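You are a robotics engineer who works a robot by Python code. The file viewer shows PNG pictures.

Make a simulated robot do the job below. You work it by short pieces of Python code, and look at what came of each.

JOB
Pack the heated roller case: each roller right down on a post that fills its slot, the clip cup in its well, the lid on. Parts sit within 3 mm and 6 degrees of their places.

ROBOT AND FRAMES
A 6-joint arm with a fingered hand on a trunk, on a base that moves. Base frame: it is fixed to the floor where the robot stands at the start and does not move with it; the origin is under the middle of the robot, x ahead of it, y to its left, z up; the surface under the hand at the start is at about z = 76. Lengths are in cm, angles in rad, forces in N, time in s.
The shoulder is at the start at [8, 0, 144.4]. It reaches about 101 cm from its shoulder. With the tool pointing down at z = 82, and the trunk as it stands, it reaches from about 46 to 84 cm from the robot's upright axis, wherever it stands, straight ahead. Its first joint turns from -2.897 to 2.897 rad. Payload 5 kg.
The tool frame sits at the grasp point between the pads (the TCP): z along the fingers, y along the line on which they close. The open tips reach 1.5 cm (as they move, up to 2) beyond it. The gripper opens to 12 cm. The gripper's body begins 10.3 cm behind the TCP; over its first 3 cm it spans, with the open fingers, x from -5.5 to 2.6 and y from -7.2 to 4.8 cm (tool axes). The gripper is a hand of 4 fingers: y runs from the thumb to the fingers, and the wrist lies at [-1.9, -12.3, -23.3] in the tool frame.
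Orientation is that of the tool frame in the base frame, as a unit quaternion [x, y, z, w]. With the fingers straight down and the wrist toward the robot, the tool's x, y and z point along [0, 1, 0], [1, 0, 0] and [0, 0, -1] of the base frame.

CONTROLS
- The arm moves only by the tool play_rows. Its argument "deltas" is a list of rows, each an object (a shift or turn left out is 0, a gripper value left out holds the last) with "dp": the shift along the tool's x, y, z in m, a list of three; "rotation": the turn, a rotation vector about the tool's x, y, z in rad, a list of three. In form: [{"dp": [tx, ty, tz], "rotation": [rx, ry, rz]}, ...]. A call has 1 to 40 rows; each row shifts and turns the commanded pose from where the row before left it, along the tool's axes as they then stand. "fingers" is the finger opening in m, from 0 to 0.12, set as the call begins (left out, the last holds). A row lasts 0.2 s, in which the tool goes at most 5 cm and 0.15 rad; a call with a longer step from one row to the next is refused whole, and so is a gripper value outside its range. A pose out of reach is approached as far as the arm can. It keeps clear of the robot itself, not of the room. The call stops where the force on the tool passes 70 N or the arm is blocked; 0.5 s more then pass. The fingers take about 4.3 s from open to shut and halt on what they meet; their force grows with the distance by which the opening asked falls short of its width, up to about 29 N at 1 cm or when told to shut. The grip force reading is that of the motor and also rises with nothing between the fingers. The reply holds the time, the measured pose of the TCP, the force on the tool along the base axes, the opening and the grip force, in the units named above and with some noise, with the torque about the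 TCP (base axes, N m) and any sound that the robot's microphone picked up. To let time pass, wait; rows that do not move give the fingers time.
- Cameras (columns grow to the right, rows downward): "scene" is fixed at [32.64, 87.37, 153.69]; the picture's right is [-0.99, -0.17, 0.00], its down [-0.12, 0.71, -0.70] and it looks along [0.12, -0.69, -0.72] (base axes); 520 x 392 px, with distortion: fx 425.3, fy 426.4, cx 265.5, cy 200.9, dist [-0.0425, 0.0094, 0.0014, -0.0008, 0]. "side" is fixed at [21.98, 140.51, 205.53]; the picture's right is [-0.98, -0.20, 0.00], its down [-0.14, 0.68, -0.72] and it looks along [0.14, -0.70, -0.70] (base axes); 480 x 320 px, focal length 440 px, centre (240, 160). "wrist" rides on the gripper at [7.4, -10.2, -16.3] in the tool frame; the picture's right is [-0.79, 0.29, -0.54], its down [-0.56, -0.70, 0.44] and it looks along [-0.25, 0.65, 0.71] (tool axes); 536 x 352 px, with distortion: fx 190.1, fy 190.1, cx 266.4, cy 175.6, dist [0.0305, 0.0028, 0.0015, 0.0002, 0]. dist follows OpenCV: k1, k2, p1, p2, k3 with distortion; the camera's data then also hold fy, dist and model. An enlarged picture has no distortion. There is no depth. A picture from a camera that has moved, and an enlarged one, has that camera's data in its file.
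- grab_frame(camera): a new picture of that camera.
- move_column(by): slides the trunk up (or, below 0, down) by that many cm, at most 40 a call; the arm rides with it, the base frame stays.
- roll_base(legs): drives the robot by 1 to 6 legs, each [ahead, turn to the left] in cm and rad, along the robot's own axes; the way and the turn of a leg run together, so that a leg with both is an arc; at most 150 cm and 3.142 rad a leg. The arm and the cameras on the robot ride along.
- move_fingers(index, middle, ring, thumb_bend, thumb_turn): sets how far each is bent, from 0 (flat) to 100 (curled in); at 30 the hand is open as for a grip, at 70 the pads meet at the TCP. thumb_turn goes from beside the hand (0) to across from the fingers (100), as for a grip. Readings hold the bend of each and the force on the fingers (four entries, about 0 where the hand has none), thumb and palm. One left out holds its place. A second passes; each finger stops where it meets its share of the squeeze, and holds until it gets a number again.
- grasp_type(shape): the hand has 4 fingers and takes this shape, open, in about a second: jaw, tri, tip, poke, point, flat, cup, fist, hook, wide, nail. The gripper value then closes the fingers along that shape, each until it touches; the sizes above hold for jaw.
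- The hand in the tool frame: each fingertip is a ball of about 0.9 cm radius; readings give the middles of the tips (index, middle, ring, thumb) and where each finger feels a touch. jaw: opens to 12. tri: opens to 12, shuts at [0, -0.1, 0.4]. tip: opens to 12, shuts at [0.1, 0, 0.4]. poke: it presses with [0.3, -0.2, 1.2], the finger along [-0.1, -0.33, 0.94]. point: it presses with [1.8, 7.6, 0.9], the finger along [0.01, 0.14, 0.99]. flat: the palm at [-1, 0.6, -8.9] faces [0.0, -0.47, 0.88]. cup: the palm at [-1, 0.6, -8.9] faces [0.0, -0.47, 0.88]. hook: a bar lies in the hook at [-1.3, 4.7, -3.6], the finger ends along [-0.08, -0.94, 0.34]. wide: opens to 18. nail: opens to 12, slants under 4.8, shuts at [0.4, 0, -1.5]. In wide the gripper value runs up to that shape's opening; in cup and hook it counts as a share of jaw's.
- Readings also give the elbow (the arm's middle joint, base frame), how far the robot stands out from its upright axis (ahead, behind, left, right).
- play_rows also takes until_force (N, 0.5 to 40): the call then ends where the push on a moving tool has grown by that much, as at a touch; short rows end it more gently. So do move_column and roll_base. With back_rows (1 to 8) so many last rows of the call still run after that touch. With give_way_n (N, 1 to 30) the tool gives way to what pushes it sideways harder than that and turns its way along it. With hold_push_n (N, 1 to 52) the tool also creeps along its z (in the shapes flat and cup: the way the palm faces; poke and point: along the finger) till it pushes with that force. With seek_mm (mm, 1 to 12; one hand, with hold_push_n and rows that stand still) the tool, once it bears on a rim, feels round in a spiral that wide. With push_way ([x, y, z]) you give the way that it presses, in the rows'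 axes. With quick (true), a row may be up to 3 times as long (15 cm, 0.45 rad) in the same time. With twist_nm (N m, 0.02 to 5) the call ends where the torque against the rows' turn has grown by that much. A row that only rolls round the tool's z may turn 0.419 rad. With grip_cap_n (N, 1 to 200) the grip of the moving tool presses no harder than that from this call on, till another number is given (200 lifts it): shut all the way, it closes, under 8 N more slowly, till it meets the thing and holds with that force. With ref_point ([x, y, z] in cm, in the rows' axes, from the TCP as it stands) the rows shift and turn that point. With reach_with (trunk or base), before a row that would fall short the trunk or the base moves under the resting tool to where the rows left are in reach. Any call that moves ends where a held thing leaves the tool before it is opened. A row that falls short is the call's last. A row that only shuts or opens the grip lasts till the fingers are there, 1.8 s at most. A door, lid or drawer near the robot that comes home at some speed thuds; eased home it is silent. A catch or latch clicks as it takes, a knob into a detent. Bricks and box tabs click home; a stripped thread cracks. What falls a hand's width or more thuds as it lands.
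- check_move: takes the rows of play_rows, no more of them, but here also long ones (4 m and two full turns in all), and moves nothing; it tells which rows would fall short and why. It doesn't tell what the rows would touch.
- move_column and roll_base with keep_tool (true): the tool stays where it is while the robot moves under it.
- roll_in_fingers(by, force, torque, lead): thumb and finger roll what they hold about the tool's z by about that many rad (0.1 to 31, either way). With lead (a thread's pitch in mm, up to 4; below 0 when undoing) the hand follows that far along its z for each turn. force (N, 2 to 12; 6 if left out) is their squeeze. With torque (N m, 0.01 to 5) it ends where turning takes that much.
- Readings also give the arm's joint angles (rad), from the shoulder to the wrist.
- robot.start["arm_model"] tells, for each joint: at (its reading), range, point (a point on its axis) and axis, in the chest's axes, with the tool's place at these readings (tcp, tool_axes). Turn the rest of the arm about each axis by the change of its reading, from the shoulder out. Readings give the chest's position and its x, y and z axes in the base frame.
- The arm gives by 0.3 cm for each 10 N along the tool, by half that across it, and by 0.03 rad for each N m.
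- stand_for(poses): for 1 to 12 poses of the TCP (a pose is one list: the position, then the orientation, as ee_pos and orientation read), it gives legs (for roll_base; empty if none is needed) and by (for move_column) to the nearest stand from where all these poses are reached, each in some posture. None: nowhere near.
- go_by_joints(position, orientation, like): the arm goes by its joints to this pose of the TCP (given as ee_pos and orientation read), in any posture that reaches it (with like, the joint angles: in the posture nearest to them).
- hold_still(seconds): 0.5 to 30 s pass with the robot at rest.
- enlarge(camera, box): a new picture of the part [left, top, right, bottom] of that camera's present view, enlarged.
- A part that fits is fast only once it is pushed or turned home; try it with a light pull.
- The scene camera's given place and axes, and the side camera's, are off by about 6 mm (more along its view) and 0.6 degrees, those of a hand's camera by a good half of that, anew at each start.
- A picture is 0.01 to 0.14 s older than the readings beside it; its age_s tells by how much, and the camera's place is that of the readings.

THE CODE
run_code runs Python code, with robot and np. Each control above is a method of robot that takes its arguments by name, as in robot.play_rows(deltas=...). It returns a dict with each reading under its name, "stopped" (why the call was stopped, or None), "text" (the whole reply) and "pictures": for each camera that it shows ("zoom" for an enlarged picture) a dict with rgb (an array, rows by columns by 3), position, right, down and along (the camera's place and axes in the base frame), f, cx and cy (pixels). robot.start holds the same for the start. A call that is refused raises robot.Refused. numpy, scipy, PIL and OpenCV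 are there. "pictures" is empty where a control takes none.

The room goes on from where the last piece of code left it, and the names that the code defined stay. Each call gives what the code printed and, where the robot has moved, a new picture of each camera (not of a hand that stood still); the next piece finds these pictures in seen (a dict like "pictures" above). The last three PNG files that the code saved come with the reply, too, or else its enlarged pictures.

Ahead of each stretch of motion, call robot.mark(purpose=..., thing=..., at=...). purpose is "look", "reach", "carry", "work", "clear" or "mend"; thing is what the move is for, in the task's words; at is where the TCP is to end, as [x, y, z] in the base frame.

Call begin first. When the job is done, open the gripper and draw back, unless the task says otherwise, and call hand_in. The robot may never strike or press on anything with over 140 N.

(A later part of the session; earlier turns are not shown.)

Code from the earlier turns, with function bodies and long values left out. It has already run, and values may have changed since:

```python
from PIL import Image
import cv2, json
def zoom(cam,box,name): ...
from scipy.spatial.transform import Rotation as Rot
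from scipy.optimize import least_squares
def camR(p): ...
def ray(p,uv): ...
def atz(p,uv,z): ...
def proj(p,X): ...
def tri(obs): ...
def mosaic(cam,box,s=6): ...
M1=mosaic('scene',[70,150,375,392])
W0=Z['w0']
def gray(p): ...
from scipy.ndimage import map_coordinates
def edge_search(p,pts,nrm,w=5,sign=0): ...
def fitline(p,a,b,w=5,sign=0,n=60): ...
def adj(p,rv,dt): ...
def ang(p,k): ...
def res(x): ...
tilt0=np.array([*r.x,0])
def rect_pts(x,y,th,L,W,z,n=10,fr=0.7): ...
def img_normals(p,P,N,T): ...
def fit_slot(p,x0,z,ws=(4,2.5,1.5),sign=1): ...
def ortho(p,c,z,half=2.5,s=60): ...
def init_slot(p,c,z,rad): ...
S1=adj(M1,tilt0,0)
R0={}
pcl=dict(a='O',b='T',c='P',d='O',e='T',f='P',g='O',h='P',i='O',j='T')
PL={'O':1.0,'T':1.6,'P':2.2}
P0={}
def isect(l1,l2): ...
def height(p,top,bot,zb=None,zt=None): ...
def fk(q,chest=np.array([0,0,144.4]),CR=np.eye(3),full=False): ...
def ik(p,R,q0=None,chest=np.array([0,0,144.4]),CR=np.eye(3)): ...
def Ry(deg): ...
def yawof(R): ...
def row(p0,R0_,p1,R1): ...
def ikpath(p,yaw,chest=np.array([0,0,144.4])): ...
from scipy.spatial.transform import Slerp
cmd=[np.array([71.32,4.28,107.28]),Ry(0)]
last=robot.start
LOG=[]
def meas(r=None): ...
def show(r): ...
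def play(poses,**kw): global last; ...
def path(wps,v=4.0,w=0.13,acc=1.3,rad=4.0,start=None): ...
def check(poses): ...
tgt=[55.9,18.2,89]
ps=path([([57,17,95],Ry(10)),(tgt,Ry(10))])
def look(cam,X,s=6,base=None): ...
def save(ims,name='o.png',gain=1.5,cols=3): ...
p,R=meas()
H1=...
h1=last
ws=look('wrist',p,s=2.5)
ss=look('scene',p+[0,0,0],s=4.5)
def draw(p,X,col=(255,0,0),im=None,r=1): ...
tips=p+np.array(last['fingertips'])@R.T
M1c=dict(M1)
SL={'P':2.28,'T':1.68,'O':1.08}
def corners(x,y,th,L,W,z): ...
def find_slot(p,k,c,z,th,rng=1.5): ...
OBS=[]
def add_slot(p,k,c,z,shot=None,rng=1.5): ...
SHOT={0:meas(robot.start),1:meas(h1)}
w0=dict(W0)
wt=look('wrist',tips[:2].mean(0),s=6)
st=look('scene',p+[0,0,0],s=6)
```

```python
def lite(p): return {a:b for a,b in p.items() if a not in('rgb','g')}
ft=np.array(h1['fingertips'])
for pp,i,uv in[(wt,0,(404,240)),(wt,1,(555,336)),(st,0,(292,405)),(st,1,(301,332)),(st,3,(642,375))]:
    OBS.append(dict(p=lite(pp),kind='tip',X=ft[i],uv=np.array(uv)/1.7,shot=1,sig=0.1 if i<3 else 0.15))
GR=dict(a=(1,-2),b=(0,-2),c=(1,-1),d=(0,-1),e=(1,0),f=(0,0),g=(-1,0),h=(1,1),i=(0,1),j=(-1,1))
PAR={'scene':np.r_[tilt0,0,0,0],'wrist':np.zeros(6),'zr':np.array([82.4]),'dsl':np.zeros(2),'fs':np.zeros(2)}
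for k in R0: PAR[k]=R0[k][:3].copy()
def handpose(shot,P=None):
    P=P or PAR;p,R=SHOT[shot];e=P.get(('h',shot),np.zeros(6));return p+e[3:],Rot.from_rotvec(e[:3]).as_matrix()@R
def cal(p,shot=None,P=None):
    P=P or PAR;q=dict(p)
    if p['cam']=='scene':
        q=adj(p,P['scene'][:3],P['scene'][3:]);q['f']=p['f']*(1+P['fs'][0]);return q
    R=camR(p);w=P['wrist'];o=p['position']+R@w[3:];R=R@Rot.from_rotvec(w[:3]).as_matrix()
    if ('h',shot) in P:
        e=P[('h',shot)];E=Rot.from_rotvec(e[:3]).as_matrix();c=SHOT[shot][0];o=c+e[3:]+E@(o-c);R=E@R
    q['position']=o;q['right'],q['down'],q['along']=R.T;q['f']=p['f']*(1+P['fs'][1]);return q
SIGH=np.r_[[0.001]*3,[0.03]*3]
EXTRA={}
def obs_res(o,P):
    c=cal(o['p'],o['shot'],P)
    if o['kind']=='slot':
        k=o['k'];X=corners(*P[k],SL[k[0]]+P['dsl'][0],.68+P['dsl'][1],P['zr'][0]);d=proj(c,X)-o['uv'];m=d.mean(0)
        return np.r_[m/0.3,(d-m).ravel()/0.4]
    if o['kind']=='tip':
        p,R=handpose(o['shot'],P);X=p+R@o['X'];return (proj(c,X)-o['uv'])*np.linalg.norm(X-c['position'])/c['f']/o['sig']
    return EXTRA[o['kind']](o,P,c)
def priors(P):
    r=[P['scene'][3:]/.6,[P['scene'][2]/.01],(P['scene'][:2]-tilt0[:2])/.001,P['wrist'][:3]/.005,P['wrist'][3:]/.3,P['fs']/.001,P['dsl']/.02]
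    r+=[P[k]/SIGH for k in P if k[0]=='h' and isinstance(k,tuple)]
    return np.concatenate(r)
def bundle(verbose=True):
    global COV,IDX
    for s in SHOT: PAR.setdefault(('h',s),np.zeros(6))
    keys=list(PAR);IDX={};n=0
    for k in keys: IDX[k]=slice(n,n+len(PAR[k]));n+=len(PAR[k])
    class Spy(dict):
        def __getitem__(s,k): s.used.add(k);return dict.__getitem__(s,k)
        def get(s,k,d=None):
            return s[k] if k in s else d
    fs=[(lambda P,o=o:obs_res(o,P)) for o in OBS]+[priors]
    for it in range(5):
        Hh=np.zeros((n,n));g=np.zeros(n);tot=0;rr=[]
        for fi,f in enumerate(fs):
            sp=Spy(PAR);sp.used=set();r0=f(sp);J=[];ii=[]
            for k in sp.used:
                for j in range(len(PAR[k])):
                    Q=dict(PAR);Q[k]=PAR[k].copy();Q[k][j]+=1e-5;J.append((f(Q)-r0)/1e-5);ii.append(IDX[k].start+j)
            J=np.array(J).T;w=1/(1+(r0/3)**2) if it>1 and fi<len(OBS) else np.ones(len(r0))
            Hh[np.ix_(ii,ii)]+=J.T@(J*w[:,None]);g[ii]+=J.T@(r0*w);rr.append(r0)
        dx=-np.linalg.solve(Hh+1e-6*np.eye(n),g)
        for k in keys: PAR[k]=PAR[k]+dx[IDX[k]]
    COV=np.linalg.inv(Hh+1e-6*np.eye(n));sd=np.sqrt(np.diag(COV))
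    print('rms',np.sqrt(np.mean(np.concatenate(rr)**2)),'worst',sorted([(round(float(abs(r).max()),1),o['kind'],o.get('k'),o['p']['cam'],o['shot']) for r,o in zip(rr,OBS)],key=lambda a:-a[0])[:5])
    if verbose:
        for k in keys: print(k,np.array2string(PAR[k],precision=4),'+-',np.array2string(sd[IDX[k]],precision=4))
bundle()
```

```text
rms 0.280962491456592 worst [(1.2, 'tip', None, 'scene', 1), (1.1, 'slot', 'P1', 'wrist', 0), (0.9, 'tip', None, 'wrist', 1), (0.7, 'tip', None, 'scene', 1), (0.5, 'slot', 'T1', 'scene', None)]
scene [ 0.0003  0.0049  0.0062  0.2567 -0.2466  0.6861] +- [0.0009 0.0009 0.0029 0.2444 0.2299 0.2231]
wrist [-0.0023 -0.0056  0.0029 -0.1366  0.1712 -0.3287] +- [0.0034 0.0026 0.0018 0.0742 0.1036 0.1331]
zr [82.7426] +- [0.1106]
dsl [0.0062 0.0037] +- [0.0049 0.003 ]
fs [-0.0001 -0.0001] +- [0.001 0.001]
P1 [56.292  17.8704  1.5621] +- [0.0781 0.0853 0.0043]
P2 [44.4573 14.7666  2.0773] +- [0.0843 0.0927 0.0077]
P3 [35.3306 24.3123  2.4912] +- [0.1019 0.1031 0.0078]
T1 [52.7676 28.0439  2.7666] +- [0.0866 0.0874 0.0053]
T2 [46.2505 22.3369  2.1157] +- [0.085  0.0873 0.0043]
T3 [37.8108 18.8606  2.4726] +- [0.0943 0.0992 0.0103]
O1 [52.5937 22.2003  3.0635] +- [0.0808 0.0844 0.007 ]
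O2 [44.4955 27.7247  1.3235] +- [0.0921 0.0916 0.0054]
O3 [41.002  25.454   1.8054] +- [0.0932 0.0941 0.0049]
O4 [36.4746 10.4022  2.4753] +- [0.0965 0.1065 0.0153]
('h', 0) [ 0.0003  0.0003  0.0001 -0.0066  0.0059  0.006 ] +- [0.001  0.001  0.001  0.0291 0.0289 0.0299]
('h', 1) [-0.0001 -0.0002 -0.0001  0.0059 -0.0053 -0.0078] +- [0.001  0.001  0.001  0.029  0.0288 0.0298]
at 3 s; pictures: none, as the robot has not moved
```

```python
k='P1';g=np.r_[PAR[k][:2],81.5]
robot.mark(purpose='reach',thing='large purple roller',at=g.tolist())
r=play(path([(g+[0,0,3.5],Ry(10)),(g,Ry(10))],v=2.5),fingers=0.052)
r=play([tuple(cmd)],fingers=0.0,grip_cap_n=12)
print(r['text'])
p,R=meas()
a=look('wrist',p+[0,0,-1.5],s=3.5);b=look('scene',p+[0,0,-1],s=6);c=look('side',p,s=6)
save([a,b,c],gain=1.8)
```

```text
t 5.0 stop None pos [56.35 17.65 81.43] yaw 9.98 z-axis [ 0.005 -0.004] | meas-cmd [ 0.058 -0.22  -0.07 ] [-0.22 -0.26 -0.02]
   F [-0.2, -1.0, 0.0] T [0.0, -0.01, 0.0] gap 5.26 grip 0.1 ff [0.0, 0.1, 0.0, 0.1, 0.0, 0.0] tips [[1.11, 3.44, 0.45], [-1.22, 3.47, 0.33], [-3.29, -0.8, -6.53], [-0.02, -3.71, 0.29]]
    {"joints allow a turn about the tool's z of": [2.618, -2.967]}
t 6.9 stop None pos [56.37 17.7  81.44] yaw 9.98 z-axis [ 0.003 -0.003] | meas-cmd [ 0.078 -0.17  -0.06 ] [-0.15 -0.18 -0.02]
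   F [-0.6, -0.8, 0.6] T [0.02, 0.0, 0.01] gap 3.06 grip 9.5 ff [5.1, 2.7, 0.0, 0.0, 7.6, 0.1] tips [[1.06, 2.25, 0.47], [-1.09, 2.3, 0.43], [-3.3, -0.78, -7.07], [0.0, -2.75, 0.29]]
    {'mean force': [-0.1, 0.04, 0.16], 'touch': [[0.8, 1.62, 0.49], [-0.82, 1.54, 0.46], None, [0.04, -1.92, 0.29]], "joints allow a turn about the tool's z of": [2.618, -2.967]}
t: 6.9
ee_pos: [56.37, 17.7, 81.44]
orientation: [0.643, 0.766, 0.0, 0.002]
wrist_force: [-0.6, -0.8, 0.6]
mean force: [-0.1, 0.04, 0.16]
ft_torque: [0.02, 0.0, 0.01]
finger_gap: 3.06
gripper_force: 9.5
shape: tri
bend: [61.0, 61.0, 98.0, 59.0, 100.0]
finger forces: [5.1, 2.7, 0.0, 0.0, 7.6, 0.1]
fingertips: [[1.06, 2.25, 0.47], [-1.09, 2.3, 0.43], [-3.3, -0.78, -7.07], [0.0, -2.75, 0.29]]
touch: [[0.8, 1.62, 0.49], [-0.82, 1.54, 0.46], -, [0.04, -1.92, 0.29]]
joint angles: [-0.361, 0.023, 0.0, 1.688, -0.131, -1.073, 0.213]
elbow: [12.34, 1.7, 103.49]
joints allow a turn about the tool's z of: [2.618, -2.967]
trunk travel left (down, up): [-72.4, 11.6]
robot x, y, heading: [0.11, -0.02, -0.001]
stands out: [63.6, 29.6, 33.8, 33.8]
chest position: [0.0, 0.06, 144.38]
chest axes: [[1.0, 0.0, 0.0], [0.0, 1.0, 0.0], [0.0, 0.0, 1.0]]
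at 7 s; pictures: scene, wrist, side, o.png
```

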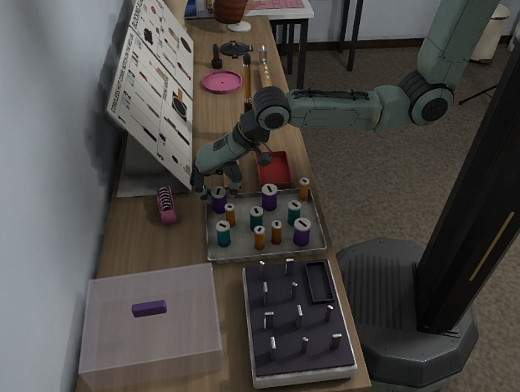

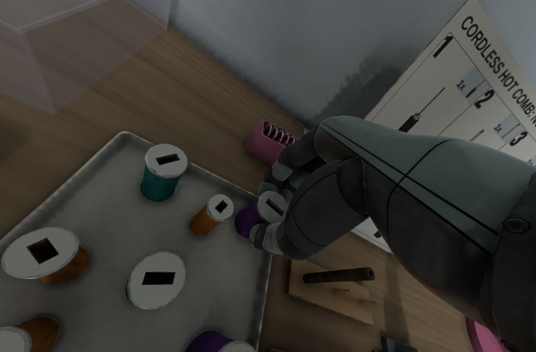

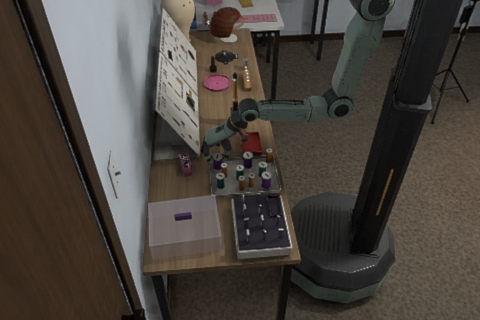

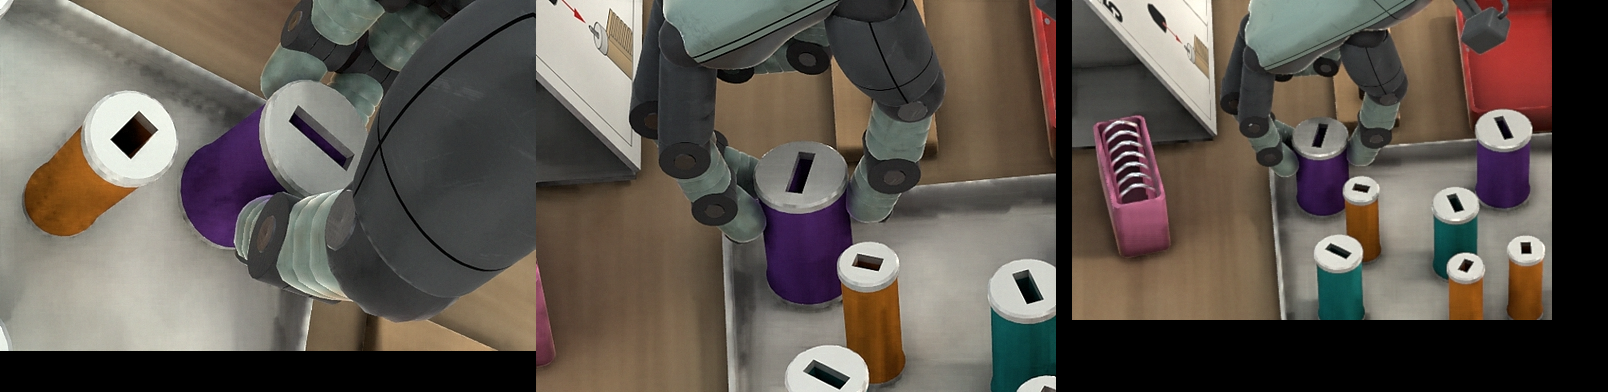

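```python
def newshot():
    n=max(SHOT)+1;SHOT[n]=meas();PAR[('h',n)]=np.zeros(6);return n
def inview(cam,X,m=25):
    b=robot.grab_frame(camera=cam)['pictures'][cam];return b
def tray_obs(ks,shot):
    b=robot.grab_frame(camera='wrist')['pictures']['wrist'];out={}
    for k in ks:
        X=np.r_[PAR[k][:2],PAR['zr']];u=proj(b,X)
        if not(20<u[0]<516 and 20<u[1]<335): continue
        im=look('wrist',X,s=5,base=b);out[k]=im;add_slot(im,k,X,X[2],shot,rng=.7)
    return out
s2=newshot();H2=tray_obs(['O1','T1','T2','O2'],s2);bundle()
RD={'P':[1.75,1.85,5.7],'T':[1.4,1.5,5.7],'O':[1.1,1.2,5.7]}
def rollR(x): return Rot.from_rotvec([x[3],x[4],0]).as_matrix()@Rot.from_rotvec([0,0,x[5]]).as_matrix()
def roller_pts(c,x,cl,dims=None):
    rb,rf,hf=RD[cl] if dims is None else dims;R=rollR(x);o=x[:3]
    P,N,T=rect_pts(0,0,0,SL[cl]+PAR['dsl'][0],.68+PAR['dsl'][1],0,n=12);P,N,T=list(P),list(N),list(T);K=[0]*len(P)
    v=R.T@(c['position']-o);az=np.arctan2(v[1],v[0]);d=np.hypot(v[0],v[1]);da=np.arccos(min(rb/d,.99))
    for s in(1,-1):
        n=np.array([np.cos(az+s*da),np.sin(az+s*da),0])
        for z in np.linspace(1.2,4.6,16): P.append(n*rb-[0,0,z]);N.append(n);T.append([0,0,1]);K.append(1)
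    for a in np.linspace(-1.35,1.35,40):
        n=np.array([np.cos(az+a),np.sin(az+a),0]);P.append(n*rf-[0,0,hf]);N.append(n);T.append([-n[1],n[0],0]);K.append(2)
    return np.array(P)@R.T+o,np.array(N)@R.T,np.array(T)@R.T,np.array(K)
HUE={'P':(255,300),'T':(160,195),'O':(18,45)}
def iscol(c,uv,cl):
    G=gray(c);v=np.stack([map_coordinates(G[...,k],[uv[:,1],uv[:,0]],order=1,mode='nearest') for k in range(3)],-1)
    h=cv2.cvtColor((v[None]/255).astype(np.float32),cv2.COLOR_RGB2HSV)[0]
    return (h[:,0]>HUE[cl][0])&(h[:,0]<HUE[cl][1])&(h[:,1]>(0.62 if cl=='O' else 0.5))
def roller_edges(c,x,cl,w,dims=None):
    P,N,T,K=roller_pts(c,x,cl,dims);a,n=img_normals(c,P,N,T);sc=c['f']/np.linalg.norm(x[:3]-c['position']);ww=max(w*sc,1.5)
    q,m=edge_search(c,a,n,ww,0);q0,m0=edge_search(c,a[K==0],n[K==0],ww,1);q[K==0]=q0;m[K==0]=m0
    H,W=c['rgb'].shape[:2]
    ok=(q[:,0]>3)&(q[:,0]<W-4)&(q[:,1]>3)&(q[:,1]<H-4)&np.where(K==0,m>15,(m>4)&iscol(c,q-3*n,cl)&~iscol(c,q+3*n,cl))
    return q,n,ok,K
def fit_roller(cs,x0,cl,free=range(6),ws=(.15,.08,.05,.04),fitdims=False,prior=None):
    x=np.array(x0,float);free=list(free);dims=np.array(RD[cl],float)
    for w in ws:
        E=[roller_edges(c,x,cl,w,dims) for c in cs]
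        def f(y):
            xx=x.copy();xx[free]=y[:len(free)];d=y[len(free):] if fitdims else dims
            r=[(((proj(c,roller_pts(c,xx,cl,d)[0])-q)*n).sum(1)*np.where(K==0,1,.6))[ok] for c,(q,n,ok,K) in zip(cs,E)]
            if prior is not None: r.append(prior(xx))
            return np.concatenate(r)
        r=least_squares(f,np.r_[x[free],dims] if fitdims else x[free],loss='cauchy',f_scale=.35 if w<.1 else 1);x[free]=r.x[:len(free)]
        if fitdims:dims=r.x[len(free):]
    ims=[]
    for c,(q,n,ok,K) in zip(cs,E):
        im=np.clip(c['rgb']*1.8,0,255).astype(np.uint8);P=roller_pts(c,x,cl,dims)[0]
        if ok.any():draw(c,P[ok],(0,255,0),im,.5)
        if (~ok).any():draw(c,P[~ok],(255,0,0),im,.5)
        ims.append(im)
    return x,dims,(np.median(abs(r.fun)).round(3),[[int(ok[K==j].sum()) for j in range(3)] for q,n,ok,K in E]),ims
gray(M1c);SC=cal(M1c);ii=[];DD={'P':[],'T':[],'O':[]}
for k in ('P1','T1','O1','P2','P3','O2','O3'):
    cs=[SC]+([cal(H1[k],1)] if k in('P1','T1','O1') else [])
    x,d,e,ims=fit_roller(cs,[*PAR[k][:2],PAR['zr'][0],0,0,PAR[k][2]],k[0],free=[],fitdims=True,ws=(.25,.12,.06,.04));print(k,d,e);ii+=ims[1:];DD[k[0]].append(d)
save(ii,gain=1)
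```

```text
wrist O1 [53.004 22.149  3.072  1.088  0.681] 176.0 0.06
wrist T1 [53.158 27.972  2.771  1.689  0.684] 158.78 0.036
wrist T2 [46.67  22.283  2.116  1.685  0.686] 121.21 0.055
wrist O2 [44.917 27.635  1.326  1.081  0.686] 75.98 0.044
rms 0.30761855375924274 worst [(1.2, 'slot', 'P1', 'wrist', 0), (1.2, 'tip', None, 'scene', 1), (0.9, 'tip', None, 'wrist', 1), (0.9, 'slot', 'O2', 'wrist', 2), (0.7, 'tip', None, 'scene', 1)]
scene [ 0.0003  0.005   0.0064  0.2349 -0.2361  0.6917] +- [0.0009 0.0009 0.0027 0.2318 0.2074 0.2109]
wrist [-0.0022 -0.0063  0.0031 -0.1197  0.1758 -0.3199] +- [0.0028 0.0021 0.0016 0.0662 0.0924 0.1281]
zr [82.7473] +- [0.1052]
dsl [0.008  0.0066] +- [0.0039 0.0023]
fs [-0.0001 -0.0004] +- [0.001  0.0009]
P1 [56.2753 17.8841  1.5622] +- [0.0753 0.0806 0.0042]
P2 [44.4423 14.7766  2.0774] +- [0.0803 0.0885 0.0076]
P3 [35.3139 24.3206  2.4913] +- [0.0958 0.0984 0.0077]
T1 [52.7502 28.0562  2.7672] +- [0.0842 0.0823 0.0039]
T2 [46.2347 22.3485  2.1151] +- [0.082  0.0834 0.0033]
T3 [37.795  18.8693  2.4727] +- [0.0889 0.0949 0.0102]
O1 [52.5769 22.2127  3.0678] +- [0.0785 0.0802 0.0049]
O2 [44.4792 27.7343  1.325 ] +- [0.0885 0.0871 0.0035]
O3 [40.9854 25.4631  1.8057] +- [0.0887 0.0898 0.0047]
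O4 [36.4602 10.4102  2.4755] +- [0.09   0.1014 0.0152]
('h', 0) [ 0.0004  0.0004  0.0001 -0.0099  0.0083  0.007 ] +- [0.001  0.001  0.001  0.0287 0.0286 0.0299]
('h', 1) [-0.     -0.0001 -0.     -0.0081  0.008  -0.004 ] +- [0.001  0.0009 0.0008 0.0214 0.0216 0.0239]
('h', 2) [-0.0001 -0.0002 -0.      0.0174 -0.0157 -0.0047] +- [0.0009 0.0009 0.0008 0.023  0.023  0.0235]
P1 [1.795 1.898 5.804] (np.float64(0.062), [[36, 26, 28], [36, 23, 40]])
T1 [1.451 1.551 5.794] (np.float64(0.071), [[36, 30, 40], [36, 21, 40]])
O1 [1.101 1.204 5.794] (np.float64(0.084), [[36, 30, 24], [36, 22, 40]])
P2 [1.795 1.886 5.815] (np.float64(0.045), [[36, 28, 40]])
P3 [1.799 1.895 5.814] (np.float64(0.031), [[36, 28, 40]])
O2 [1.103 1.192 5.825] (np.float64(0.047), [[36, 30, 40]])
O3 [1.094 1.201 5.804] (np.float64(0.068), [[36, 30, 40]])
at 7 s; pictures: o.png
```

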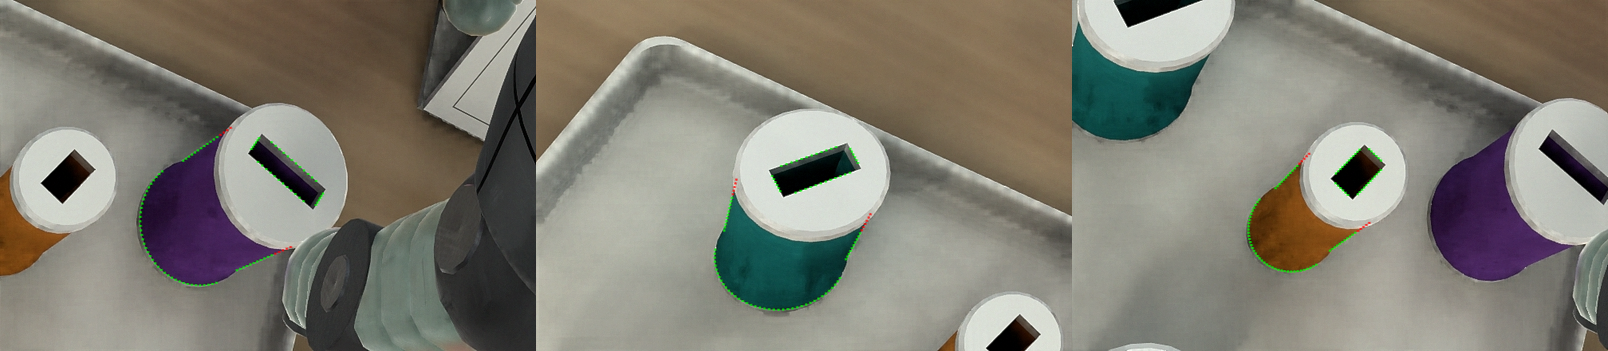

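```python
RD={'P':[1.798,1.897,5.8],'T':[1.45,1.55,5.8],'O':[1.1,1.2,5.8]}
x0=[*PAR['P1'][:2],PAR['zr'][0],0,0,PAR['P1'][2]]
x,d,e,ims=fit_roller([cal(a,s2),cal(b)],x0,'P',ws=(.3,.2,.1,.05,.04));print(x[:3],np.degrees(x[3:]),e);save(ims,gain=1)
p,R=handpose(s2);INH=(R.T@(x[:3]-p),R.T@rollR(x));print(INH)
for z in(85,85.5):
    Q={k:atz(SC,proj(S1,[*P0[k][:2],84]),z) for k in P0}
    print(z,Q['c'],Q['f'],Q['h'],np.linalg.norm(Q['a']-Q['h'])/3,np.degrees(np.arctan2(*(Q['h']-Q['a'])[1::-1])))
print(height(SC,(1110,1378),(1112,1434),zt=79.5),height(SC,(914,1195),(926,1313),zb=76.4))
```

```text
[56.374 17.903 82.765] [-0.543  0.204 90.625] (np.float64(0.095), [[36, 14, 35], [36, 23, 29]])
(array([ 0.214,  0.028, -1.33 ]), array([[ 0.987,  0.162,  0.006],
       [ 0.162, -0.987,  0.008],
       [ 0.007, -0.007, -1.   ]]))
85 [40.363 43.412 85.   ] [33.342 47.161 85.   ] [37.093 54.18  85.   ] 5.63692120020947 106.89280813809972
85.5 [40.309 43.728 85.5  ] [33.339 47.449 85.5  ] [37.062 54.417 85.5  ] 5.596298685683389 106.89280813809975
(array([39.412, 58.776, 79.5  ]), array([39.407, 58.774, 75.187])) (array([45.63 , 56.667, 76.4  ]), array([45.461, 56.597, 84.485]))
at 7 s; pictures: o.png
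```

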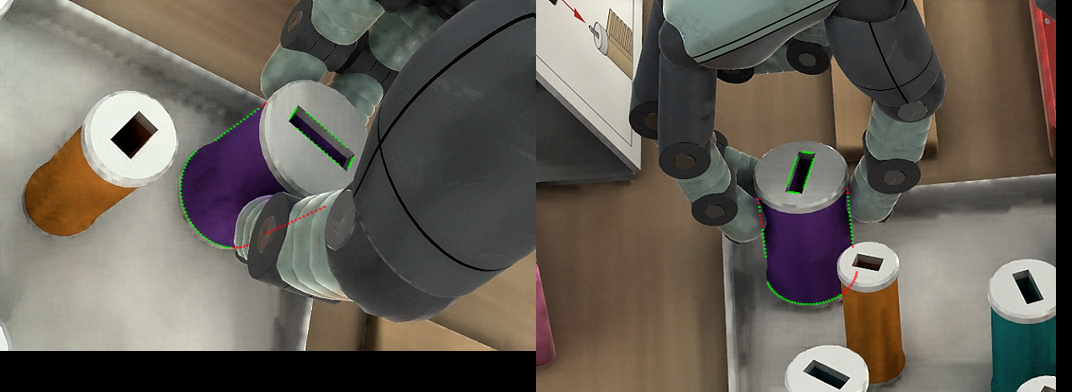

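```python
HR=6.0
def hand_for(bottom,ang,inh=None,near=None):
    t,Rr=inh or INH;best=None
    for a in(ang,ang+np.pi):
        R=Rot.from_rotvec([0,0,a]).as_matrix()@Rr.T;d=abs((yawof(R)-near+180)%360-180)
        if best is None or d<best[0]:best=(d,R)
    R=best[1];return np.array(bottom)+[0,0,HR]-R@t,R
tp,tR=hand_for([40.3,43.75,87.3],np.radians(106.9),near=26);print(tp,yawof(tR))
ps=path([(cmd[0]+[0,0,12.5],cmd[1]),(tp+[0,0,2],tR),(tp,tR)]);print(len(ps))
if check(ps):
    robot.mark(purpose='carry',thing='large purple roller',at=(tp-[0,0,7]).tolist())
    r=play(ps)
    p,R=meas();a=look('wrist',p+[0,0,-2.5],s=4);b=look('scene',p+[0,0,-3],s=6)
    save([a,b],gain=1.8)
```

```text
[40.376 43.557 91.969] 26.248973840839543
15
t 10.3 stop None pos [40.39 43.59 91.88] yaw 26.24 z-axis [0.005 0.011] | meas-cmd [ 0.014  0.033 -0.089] [ 0.16 -0.   -0.  ]
   F [0.0, 0.1, 0.2] T [-0.01, 0.03, 0.02] gap 2.83 grip 12.2 ff [6.0, 4.2, 0.0, 0.0, 10.6, 0.0] tips [[1.06, 2.25, 0.47], [-1.17, 2.19, 0.34], [-3.22, -0.51, -7.77], [0.0, -2.69, 0.36]]
    {'touch': [[0.85, 1.66, 0.47], [-0.89, 1.62, 0.39], None, [0.01, -1.97, 0.42]], "joints allow a turn about the tool's z of": [1.222, -2.269]}
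at 10 s; pictures: scene, wrist, side, o.png
```

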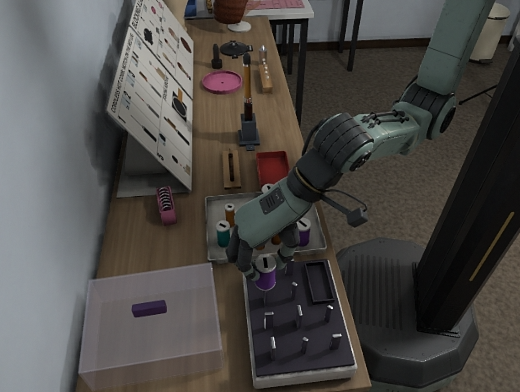

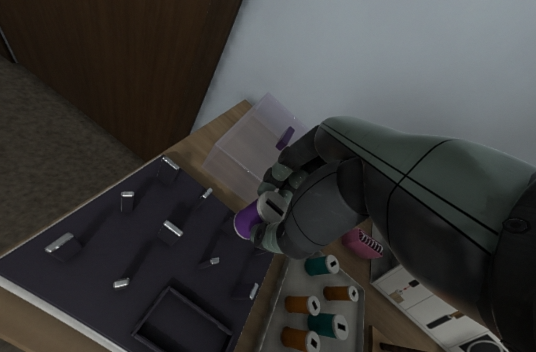

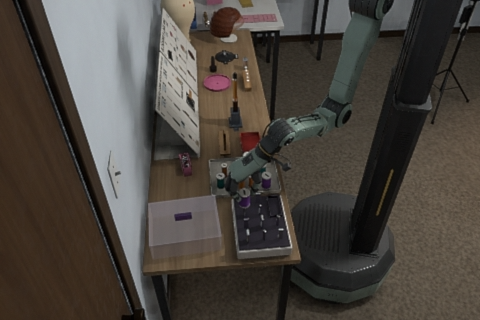

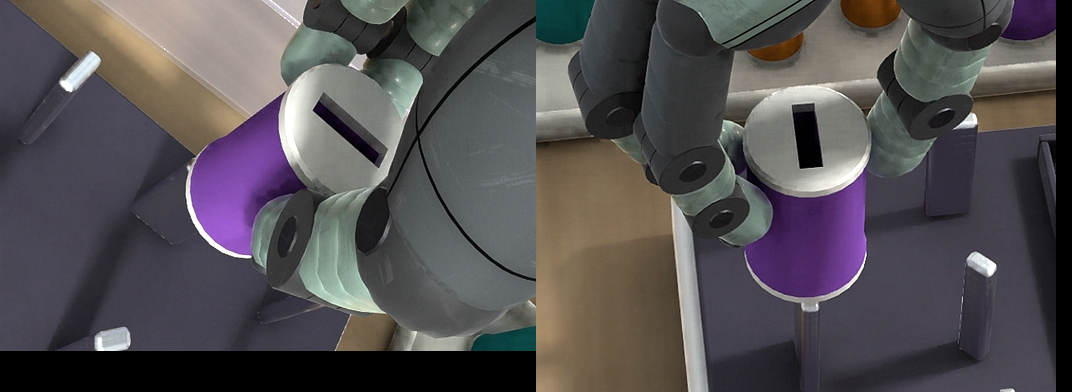

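```python
s3=newshot();H3=tray_obs(['T1','O2','O1','T2'],s3);bundle(False)
bw=robot.grab_frame(camera='wrist')['pictures']['wrist']
Q={k:atz(SC,proj(S1,[*P0[k][:2],84]),85.6) for k in P0}
HP={k:look('wrist',Q[k]-[0,0,2],s=6,base=bw) for k in 'bdefghij'}
save([draw(cal(HP[k],s3),Q[k],r=2) for k in HP],gain=2.2)
```

```text
wrist T1 [53.218 27.936  2.768  1.684  0.681] 158.59 0.043
wrist O2 [44.914 27.648  1.328  1.083  0.68 ] 76.08 0.036
wrist O1 [53.065 22.081  3.059  1.084  0.681] 175.28 0.04
wrist T2 [46.69  22.25   2.111  1.691  0.678] 120.97 0.04
rms 0.3445727714078379 worst [(1.3, 'tip', None, 'scene', 1), (1.1, 'slot', 'P1', 'wrist', 0), (1.1, 'tip', None, 'wrist', 1), (0.9, 'slot', 'O2', 'wrist', 2), (0.8, 'slot', 'T1', 'wrist', 3)]
at 10 s; pictures: o.png
```

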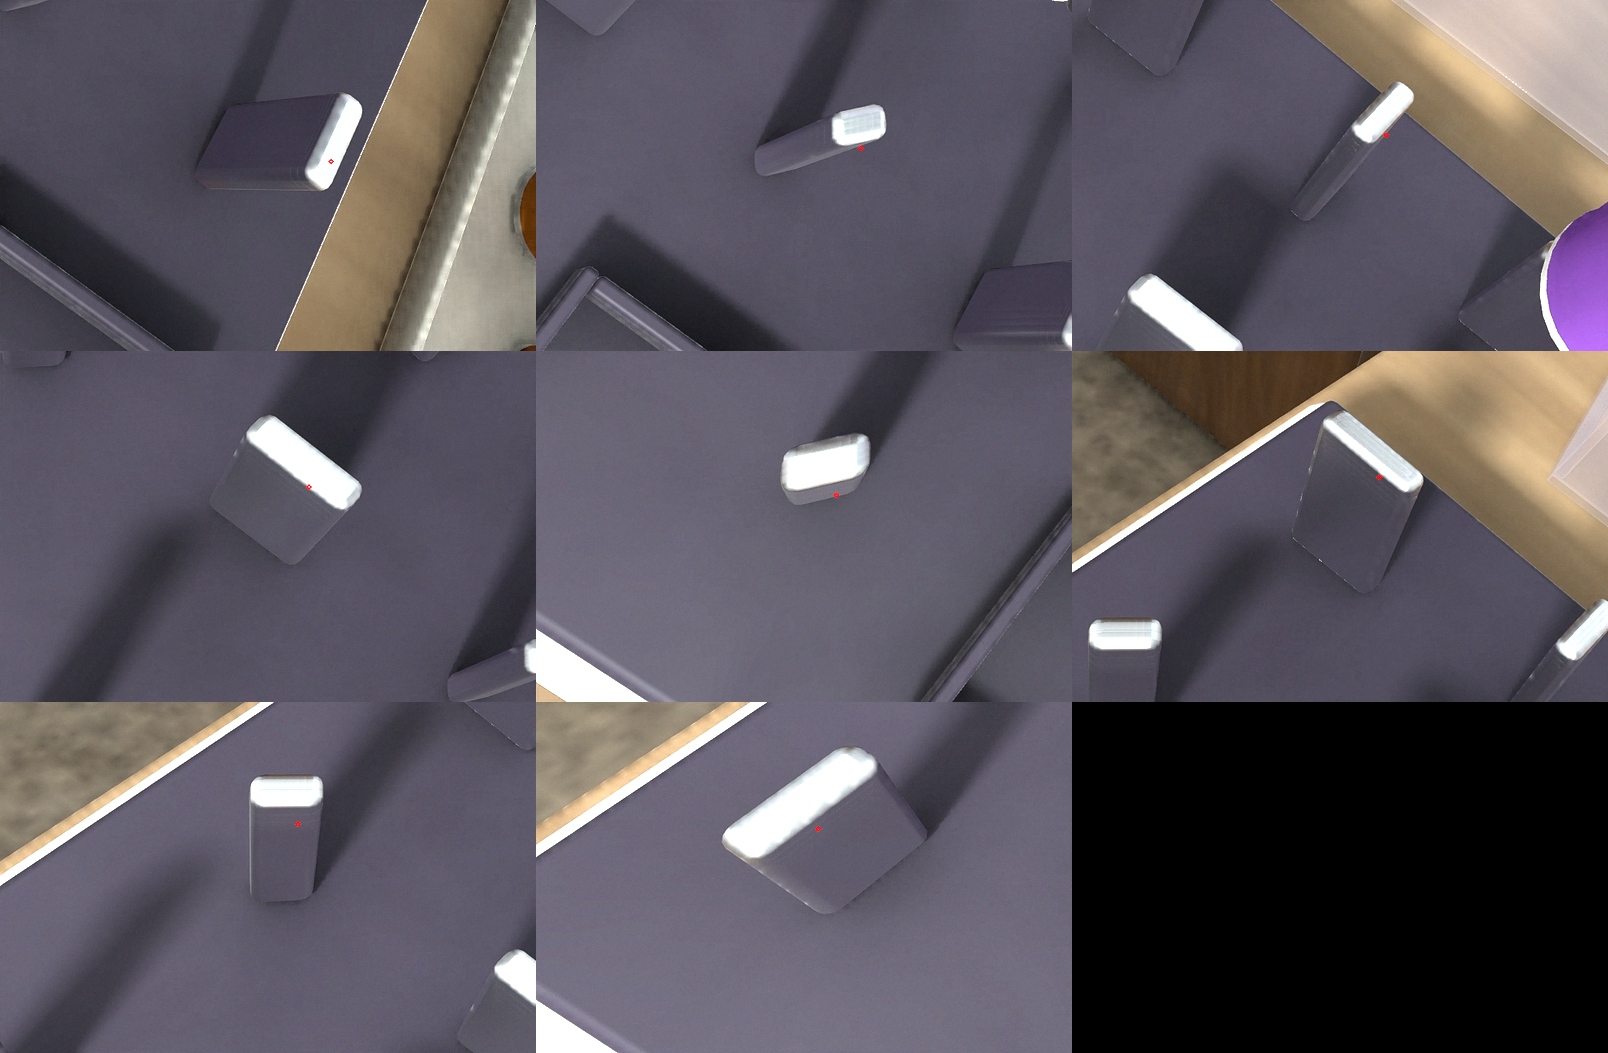

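```python
PAR['grid']=np.array([33.34,47.9,np.radians(16.9),5.55,5.55,86.3])
def postX(k,P=None,key='grid'):
    g=(P or PAR)['grid'];u,v=GR[k];c,s=np.cos(g[2]),np.sin(g[2])
    return np.array([g[0]+c*u*g[3]-s*v*g[4],g[1]+s*u*g[3]+c*v*g[4],g[5]])
def postA(k,P=None): return (P or PAR)['grid'][2]+np.radians({'P':90,'T':0,'O':135}[pcl[k]])
def post_blob(c,k):
    X0=postX(k);im,X,Y=ortho(c,X0,X0[2],half=1.8,s=80);g=im.astype(float).min(2);th=postA(k)
    u=X*np.cos(th)+Y*np.sin(th);v=-X*np.sin(th)+Y*np.cos(th);L=PL[pcl[k]]
    win=(abs(u)<L/2+.45)&(abs(v)<.75);hi=np.percentile(g[win],90);lo=np.percentile(g[win],30)
    m=(win&(g>lo+.35*(hi-lo))).astype(np.uint8);n,lab,stt,_=cv2.connectedComponentsWithStats(m);m=lab==1+stt[1:,4].argmax()
    C=X0+[X[m].mean(),Y[m].mean(),0]
    return C,(np.ptp(u[m]),np.ptp(v[m]))
def add_post(p,k,shot=None):
    c=cal(p,shot);C,sz=post_blob(c,k);print(p['cam'],k,C-postX(k),np.array(sz))
    OBS.append(dict(p=lite(p),kind='post',k=k,uv=proj(c,C),shot=shot))
def post_res(o,P,c):
    X=postX(o['k'],P);return (proj(c,X)-o['uv'])*((X-c['position'])@c['along'])/c['f']/0.025
EXTRA['post']=post_res
for k in GR: add_post(M1c,k)
for k in HP: add_post(HP[k],k,s3)
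bundle()
```

```text
scene a [-0.093 -0.058  0.   ] [0.997 0.619]
scene b [-0.055 -0.066  0.   ] [1.601 0.62 ]
scene c [-0.096 -0.094  0.   ] [2.189 0.627]
scene d [-0.059 -0.112  0.   ] [0.982 0.605]
scene e [-0.105 -0.137  0.   ] [1.591 0.586]
scene f [-0.061 -0.151  0.   ] [2.157 0.561]
scene g [-0.046 -0.164  0.   ] [1.032 0.564]
scene h [-0.114 -0.184  0.   ] [2.162 0.586]
scene i [-0.088 -0.209  0.   ] [0.961 0.547]
scene j [-0.052 -0.187  0.   ] [1.545 0.572]
wrist b [ 0.005 -0.026  0.   ] [1.596 0.579]
wrist d [-0.015 -0.036  0.   ] [1.001 0.621]
wrist e [-0.055 -0.093  0.   ] [1.611 0.571]
wrist f [-0.023 -0.075  0.   ] [2.181 0.585]
wrist g [-0.009 -0.101  0.   ] [0.977 0.53 ]
wrist h [-0.067 -0.108  0.   ] [2.188 0.608]
wrist i [-0.057 -0.123  0.   ] [0.983 0.545]
wrist j [-0.008 -0.117  0.   ] [1.56  0.578]
rms 0.34568553944777164 worst [(1.3, 'tip', None, 'scene', 1), (1.1, 'slot', 'P1', 'wrist', 0), (1.1, 'tip', None, 'wrist', 1), (0.9, 'slot', 'O2', 'wrist', 2), (0.7, 'tip', None, 'scene', 1)]
scene [ 0.0001  0.0049  0.009   0.0991 -0.4647  0.5056] +- [0.0009 0.0009 0.0015 0.1503 0.131  0.1561]
wrist [-0.0003 -0.0064  0.0006 -0.1082  0.2394 -0.2742] +- [0.0014 0.0012 0.0011 0.0519 0.0681 0.118 ]
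zr [82.7111] +- [0.1032]
dsl [0.0051 0.0048] +- [0.0025 0.0018]
fs [-0.0001 -0.0004] +- [0.001  0.0009]
P1 [56.2873 17.8308  1.5652] +- [0.0738 0.0766 0.0036]
P2 [44.4799 14.6999  2.0799] +- [0.07   0.072  0.0072]
P3 [35.3428 24.2036  2.4938] +- [0.0739 0.067  0.0073]
T1 [52.7338 27.9797  2.7705] +- [0.0787 0.0732 0.003 ]
T2 [46.2468 22.2655  2.1175] +- [0.0729 0.0691 0.0022]
T3 [37.8339 18.7681  2.4753] +- [0.0713 0.0682 0.0099]
O1 [52.5801 22.1467  3.0697] +- [0.0748 0.0731 0.0041]
O2 [44.4793 27.6342  1.3279] +- [0.076  0.0683 0.0025]
O3 [40.9995 25.3589  1.8084] +- [0.074  0.0667 0.004 ]
O4 [36.5242 10.3193  2.4783] +- [0.0692 0.0713 0.0151]
('h', 0) [ 0.0011  0.0005 -0.0003 -0.0103  0.033   0.0106] +- [0.0009 0.0009 0.001  0.0273 0.0267 0.0298]
('h', 1) [-0.0003 -0.0001 -0.0002 -0.0177 -0.0086 -0.0287] +- [0.0009 0.0009 0.0007 0.0182 0.0184 0.0217]
('h', 2) [-0.0001 -0.0002 -0.0001  0.0156 -0.0373 -0.0178] +- [0.0009 0.0009 0.0007 0.0212 0.02   0.0213]
('h', 3) [-0.0003 -0.0004  0.0007  0.0121  0.0141  0.0346] +- [0.0009 0.0009 0.0007 0.0282 0.0281 0.0256]
grid [33.2853 47.8075  0.2985  5.5082  5.5011 86.4015] +- [0.0908 0.0684 0.0016 0.0131 0.0122 0.1127]
at 10 s; pictures: none, as the robot has not moved
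```

```python
HR=6.2
def x_from(p,R):
    z=R[:,2];rv=np.cross([0,0,1],z);n=np.linalg.norm(rv);rv=rv*(np.arcsin(n)/n if n>1e-9 else 1)
    R2=Rot.from_rotvec(-rv).as_matrix()@R;return np.r_[p,rv[:2],np.arctan2(R2[1,0],R2[0,0])]
def report(x,pk):
    R=rollR(x);bot=x[:3]-R[:,2]*HR;d=bot-postX(pk);th=postA(pk);da=(np.degrees(x[5]-th)+90)%180-90
    print('  bottom-post',d,'(along %.3f across %.3f)'%(d[0]*np.cos(th)+d[1]*np.sin(th),-d[0]*np.sin(th)+d[1]*np.cos(th)),'top-post',x[:3]-postX(pk),'tilt',np.degrees(x[3:5]).round(2),'dyaw %.2f'%da)
def measure_held(cl,pk=None,use=('wrist','scene'),ws=(.3,.2,.1,.05,.04),x0=None,pics=None):
    global INH,XH,PICS
    p,R=meas()
    if x0 is None: x0=x_from(p+R@INH[0],R@INH[1])
    PICS=pics or {'wrist':look('wrist',x0[:3]-[0,0,2.5],s=6),'scene':look('scene',x0[:3]-[0,0,4],s=6)}
    cs=[cal(PICS[u]) for u in use]
    x,d,e,ims=fit_roller(cs,x0,cl,ws=ws,prior=lambda xx:np.array([(xx[2]-x0[2])/.3]));XH=x
    INH=(R.T@(x[:3]-p),R.T@rollR(x));print('roller',x[:3],np.degrees(x[3:]).round(2),e,'in hand',INH[0],np.degrees(INH[1][:2,2]).round(2))
    if pk: report(x,pk)
    save(ims+[np.clip(PICS[u]['rgb']*1.8,0,255) for u in PICS if u not in use],gain=1);return x
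x=measure_held('P','c',use=('wrist',));x=measure_held('P','c',pics=PICS)
```

```text
roller [40.307 43.46  93.033] [ -0.43  -0.43 106.53] (np.float64(0.054), [[36, 14, 35]]) in hand [-0.071 -0.121 -1.154] [1.04 0.33]
  bottom-post [ 0.186 -0.757  0.432] (along -0.778 across 0.045) top-post [ 0.14  -0.71   6.631] tilt [-0.43 -0.43] dyaw -0.57
roller [40.325 43.458 93.014] [ -0.48  -0.34 106.56] (np.float64(0.154), [[36, 14, 35], [36, 16, 35]]) in hand [-0.081 -0.106 -1.135] [1.04 0.42]
  bottom-post [ 0.195 -0.764  0.412] (along -0.787 across 0.038) top-post [ 0.157 -0.712  6.612] tilt [-0.48 -0.34] dyaw -0.54
at 10 s; pictures: o.png
```

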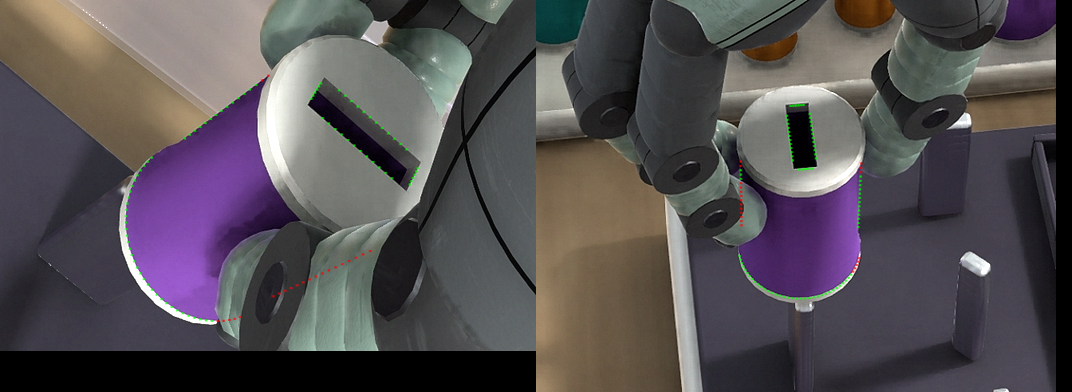

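```python
def aim(pk,dz):
    p,R=meas();tp,tR=hand_for(postX(pk)+[0,0,dz],postA(pk),near=yawof(R))
    return cmd[0]+(tp-p),tR@R.T@cmd[1]
tp,tR=aim('c',0.25)
r=play(path([(tp,tR)],acc=.6))
x=measure_held('P','c')
```

```text
t 11.2 stop None pos [40.24 44.35 91.67] yaw 26.82 z-axis [0.003 0.02 ] | meas-cmd [ 0.03   0.071 -0.137] [ 0.16 -0.24  0.02]
   F [0.1, -0.3, -0.4] T [-0.01, -0.01, 0.0] gap 2.83 grip 12.2 ff [5.8, 4.3, 0.0, 0.1, 10.6, 0.1] tips [[1.06, 2.25, 0.47], [-1.17, 2.19, 0.34], [-3.22, -0.51, -7.77], [0.0, -2.69, 0.36]]
    {'touch': [[0.83, 1.58, 0.5], [-0.96, 1.63, 0.33], None, [0.07, -1.82, 0.36]], "joints allow a turn about the tool's z of": [1.222, -2.443]}
roller [40.236 44.317 93.036] [  0.06  -0.43 107.06] (np.float64(0.138), [[36, 14, 35], [36, 15, 30]]) in hand [-0.005 -0.003 -1.367] [1.07 0.23]
  bottom-post [0.114 0.154 0.435] (along 0.114 across -0.155) top-post [0.068 0.148 6.635] tilt [ 0.06 -0.43] dyaw -0.05
at 11 s; pictures: scene, wrist, side, o.png
```

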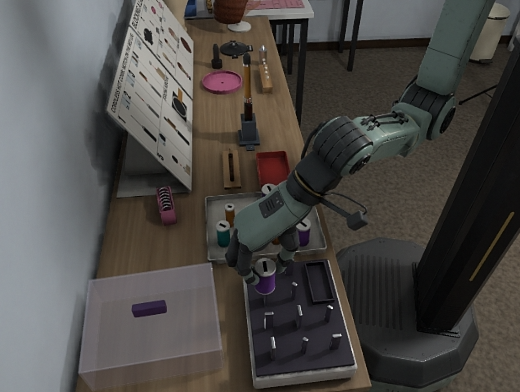

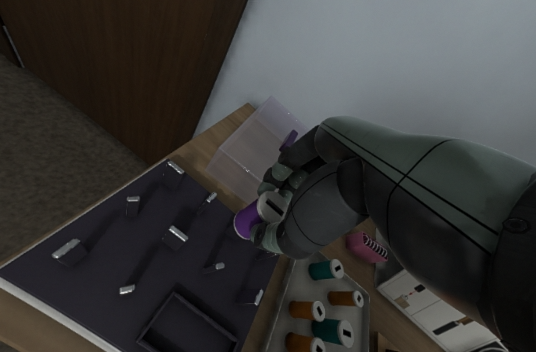

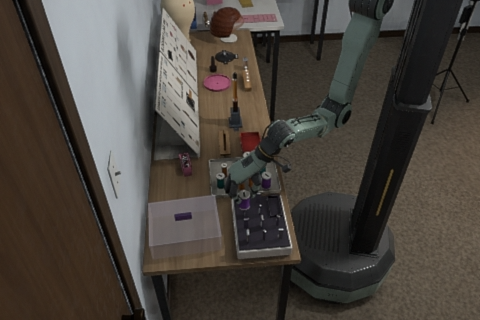

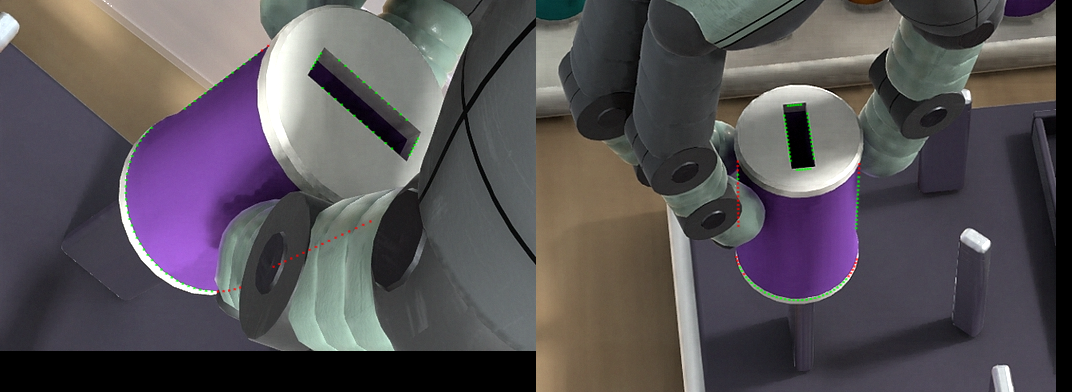

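```python
def localize(ks,verbose=True):
    s=newshot();bw=robot.grab_frame(camera='wrist')['pictures']['wrist'];oo=[]
    for k in ks:
        im=look('wrist',postX(k),s=6,base=bw);c=cal(im,s);C,sz=post_blob(c,k)
        if verbose:print('  ',k,C-postX(k),np.array(sz))
        if abs(sz[0]-PL[pcl[k]])<.12 and abs(sz[1]-.58)<.12: oo.append(dict(p=lite(im),kind='post',k=k,uv=proj(c,C),shot=s))
    def f(e):
        P=dict(PAR);P[('h',s)]=e;return np.concatenate([obs_res(o,P) for o in oo]+[e/SIGH/2])
    r=least_squares(f,np.zeros(6));PAR[('h',s)]=r.x;OBS.extend(oo);print('shot',s,np.degrees(r.x[:3]),r.x[3:],abs(r.fun).max());return s
s4=localize('bdefhij')
xo=XH.copy()
for cs in([cal(PICS['wrist'],s4)],[cal(PICS['scene'])],[cal(PICS['wrist'],s4),cal(PICS['scene'])]):
    x,d,e,ims=fit_roller(cs,xo,'P',ws=(.2,.1,.05,.04));p,R=handpose(s4);print(e,R.T@(x[:3]-p));report(x,'c')
print(PICS['scene']['age_s'],PICS['wrist']['age_s'])
p,R=meas();c=PICS['wrist'];print(R.T@(c['position']-p),R.T@camR(c))
p,R=SHOT[s3];c=HP['b'];print(R.T@(c['position']-p),R.T@camR(c))
```

```text
b [0.057 0.067 0.   ] [1.634 0.587]
   d [0.024 0.116 0.   ] [1.011 0.613]
   e [0.036 0.124 0.   ] [1.616 0.588]
   f [0.012 0.127 0.   ] [2.173 0.581]
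   h [0.015 0.166 0.   ] [2.194 0.617]
   i [-0.023  0.145  0.   ] [0.994 0.556]
   j [-0.034  0.14   0.   ] [1.589 0.582]
shot 4 [-0.018 -0.031 -0.072] [ 0.012 -0.12  -0.093] 1.9956726639511364
(np.float64(0.05), [[36, 14, 35]]) [-0.004 -0.005 -1.368]
  bottom-post [0.128 0.038 0.344] (along -0.001 across -0.134) top-post [0.077 0.029 6.543] tilt [ 0.08 -0.47] dyaw -0.09
(np.float64(0.095), [[36, 15, 37]]) [-0.122 -0.018 -1.21 ]
  bottom-post [ 0.136 -0.06   0.184] (along -0.097 across -0.112) top-post [ 0.119 -0.079  6.384] tilt [ 0.18 -0.16] dyaw -0.05
(np.float64(0.124), [[36, 14, 35], [36, 15, 39]]) [-0.014  0.01  -1.35 ]
  bottom-post [0.133 0.034 0.325] (along -0.007 across -0.137) top-post [0.095 0.026 6.525] tilt [ 0.07 -0.36] dyaw -0.08
0.096 0.032
[  7.305 -10.311 -16.299] [[-0.788 -0.562 -0.252]
 [ 0.289 -0.699  0.654]
 [-0.543  0.442  0.714]]
[  7.244 -10.371 -16.108] [[-0.789 -0.561 -0.253]
 [ 0.29  -0.701  0.651]
 [-0.542  0.44   0.715]]
at 11 s; pictures: 163_zoom.png, 164_zoom.png, 165_zoom.png
```

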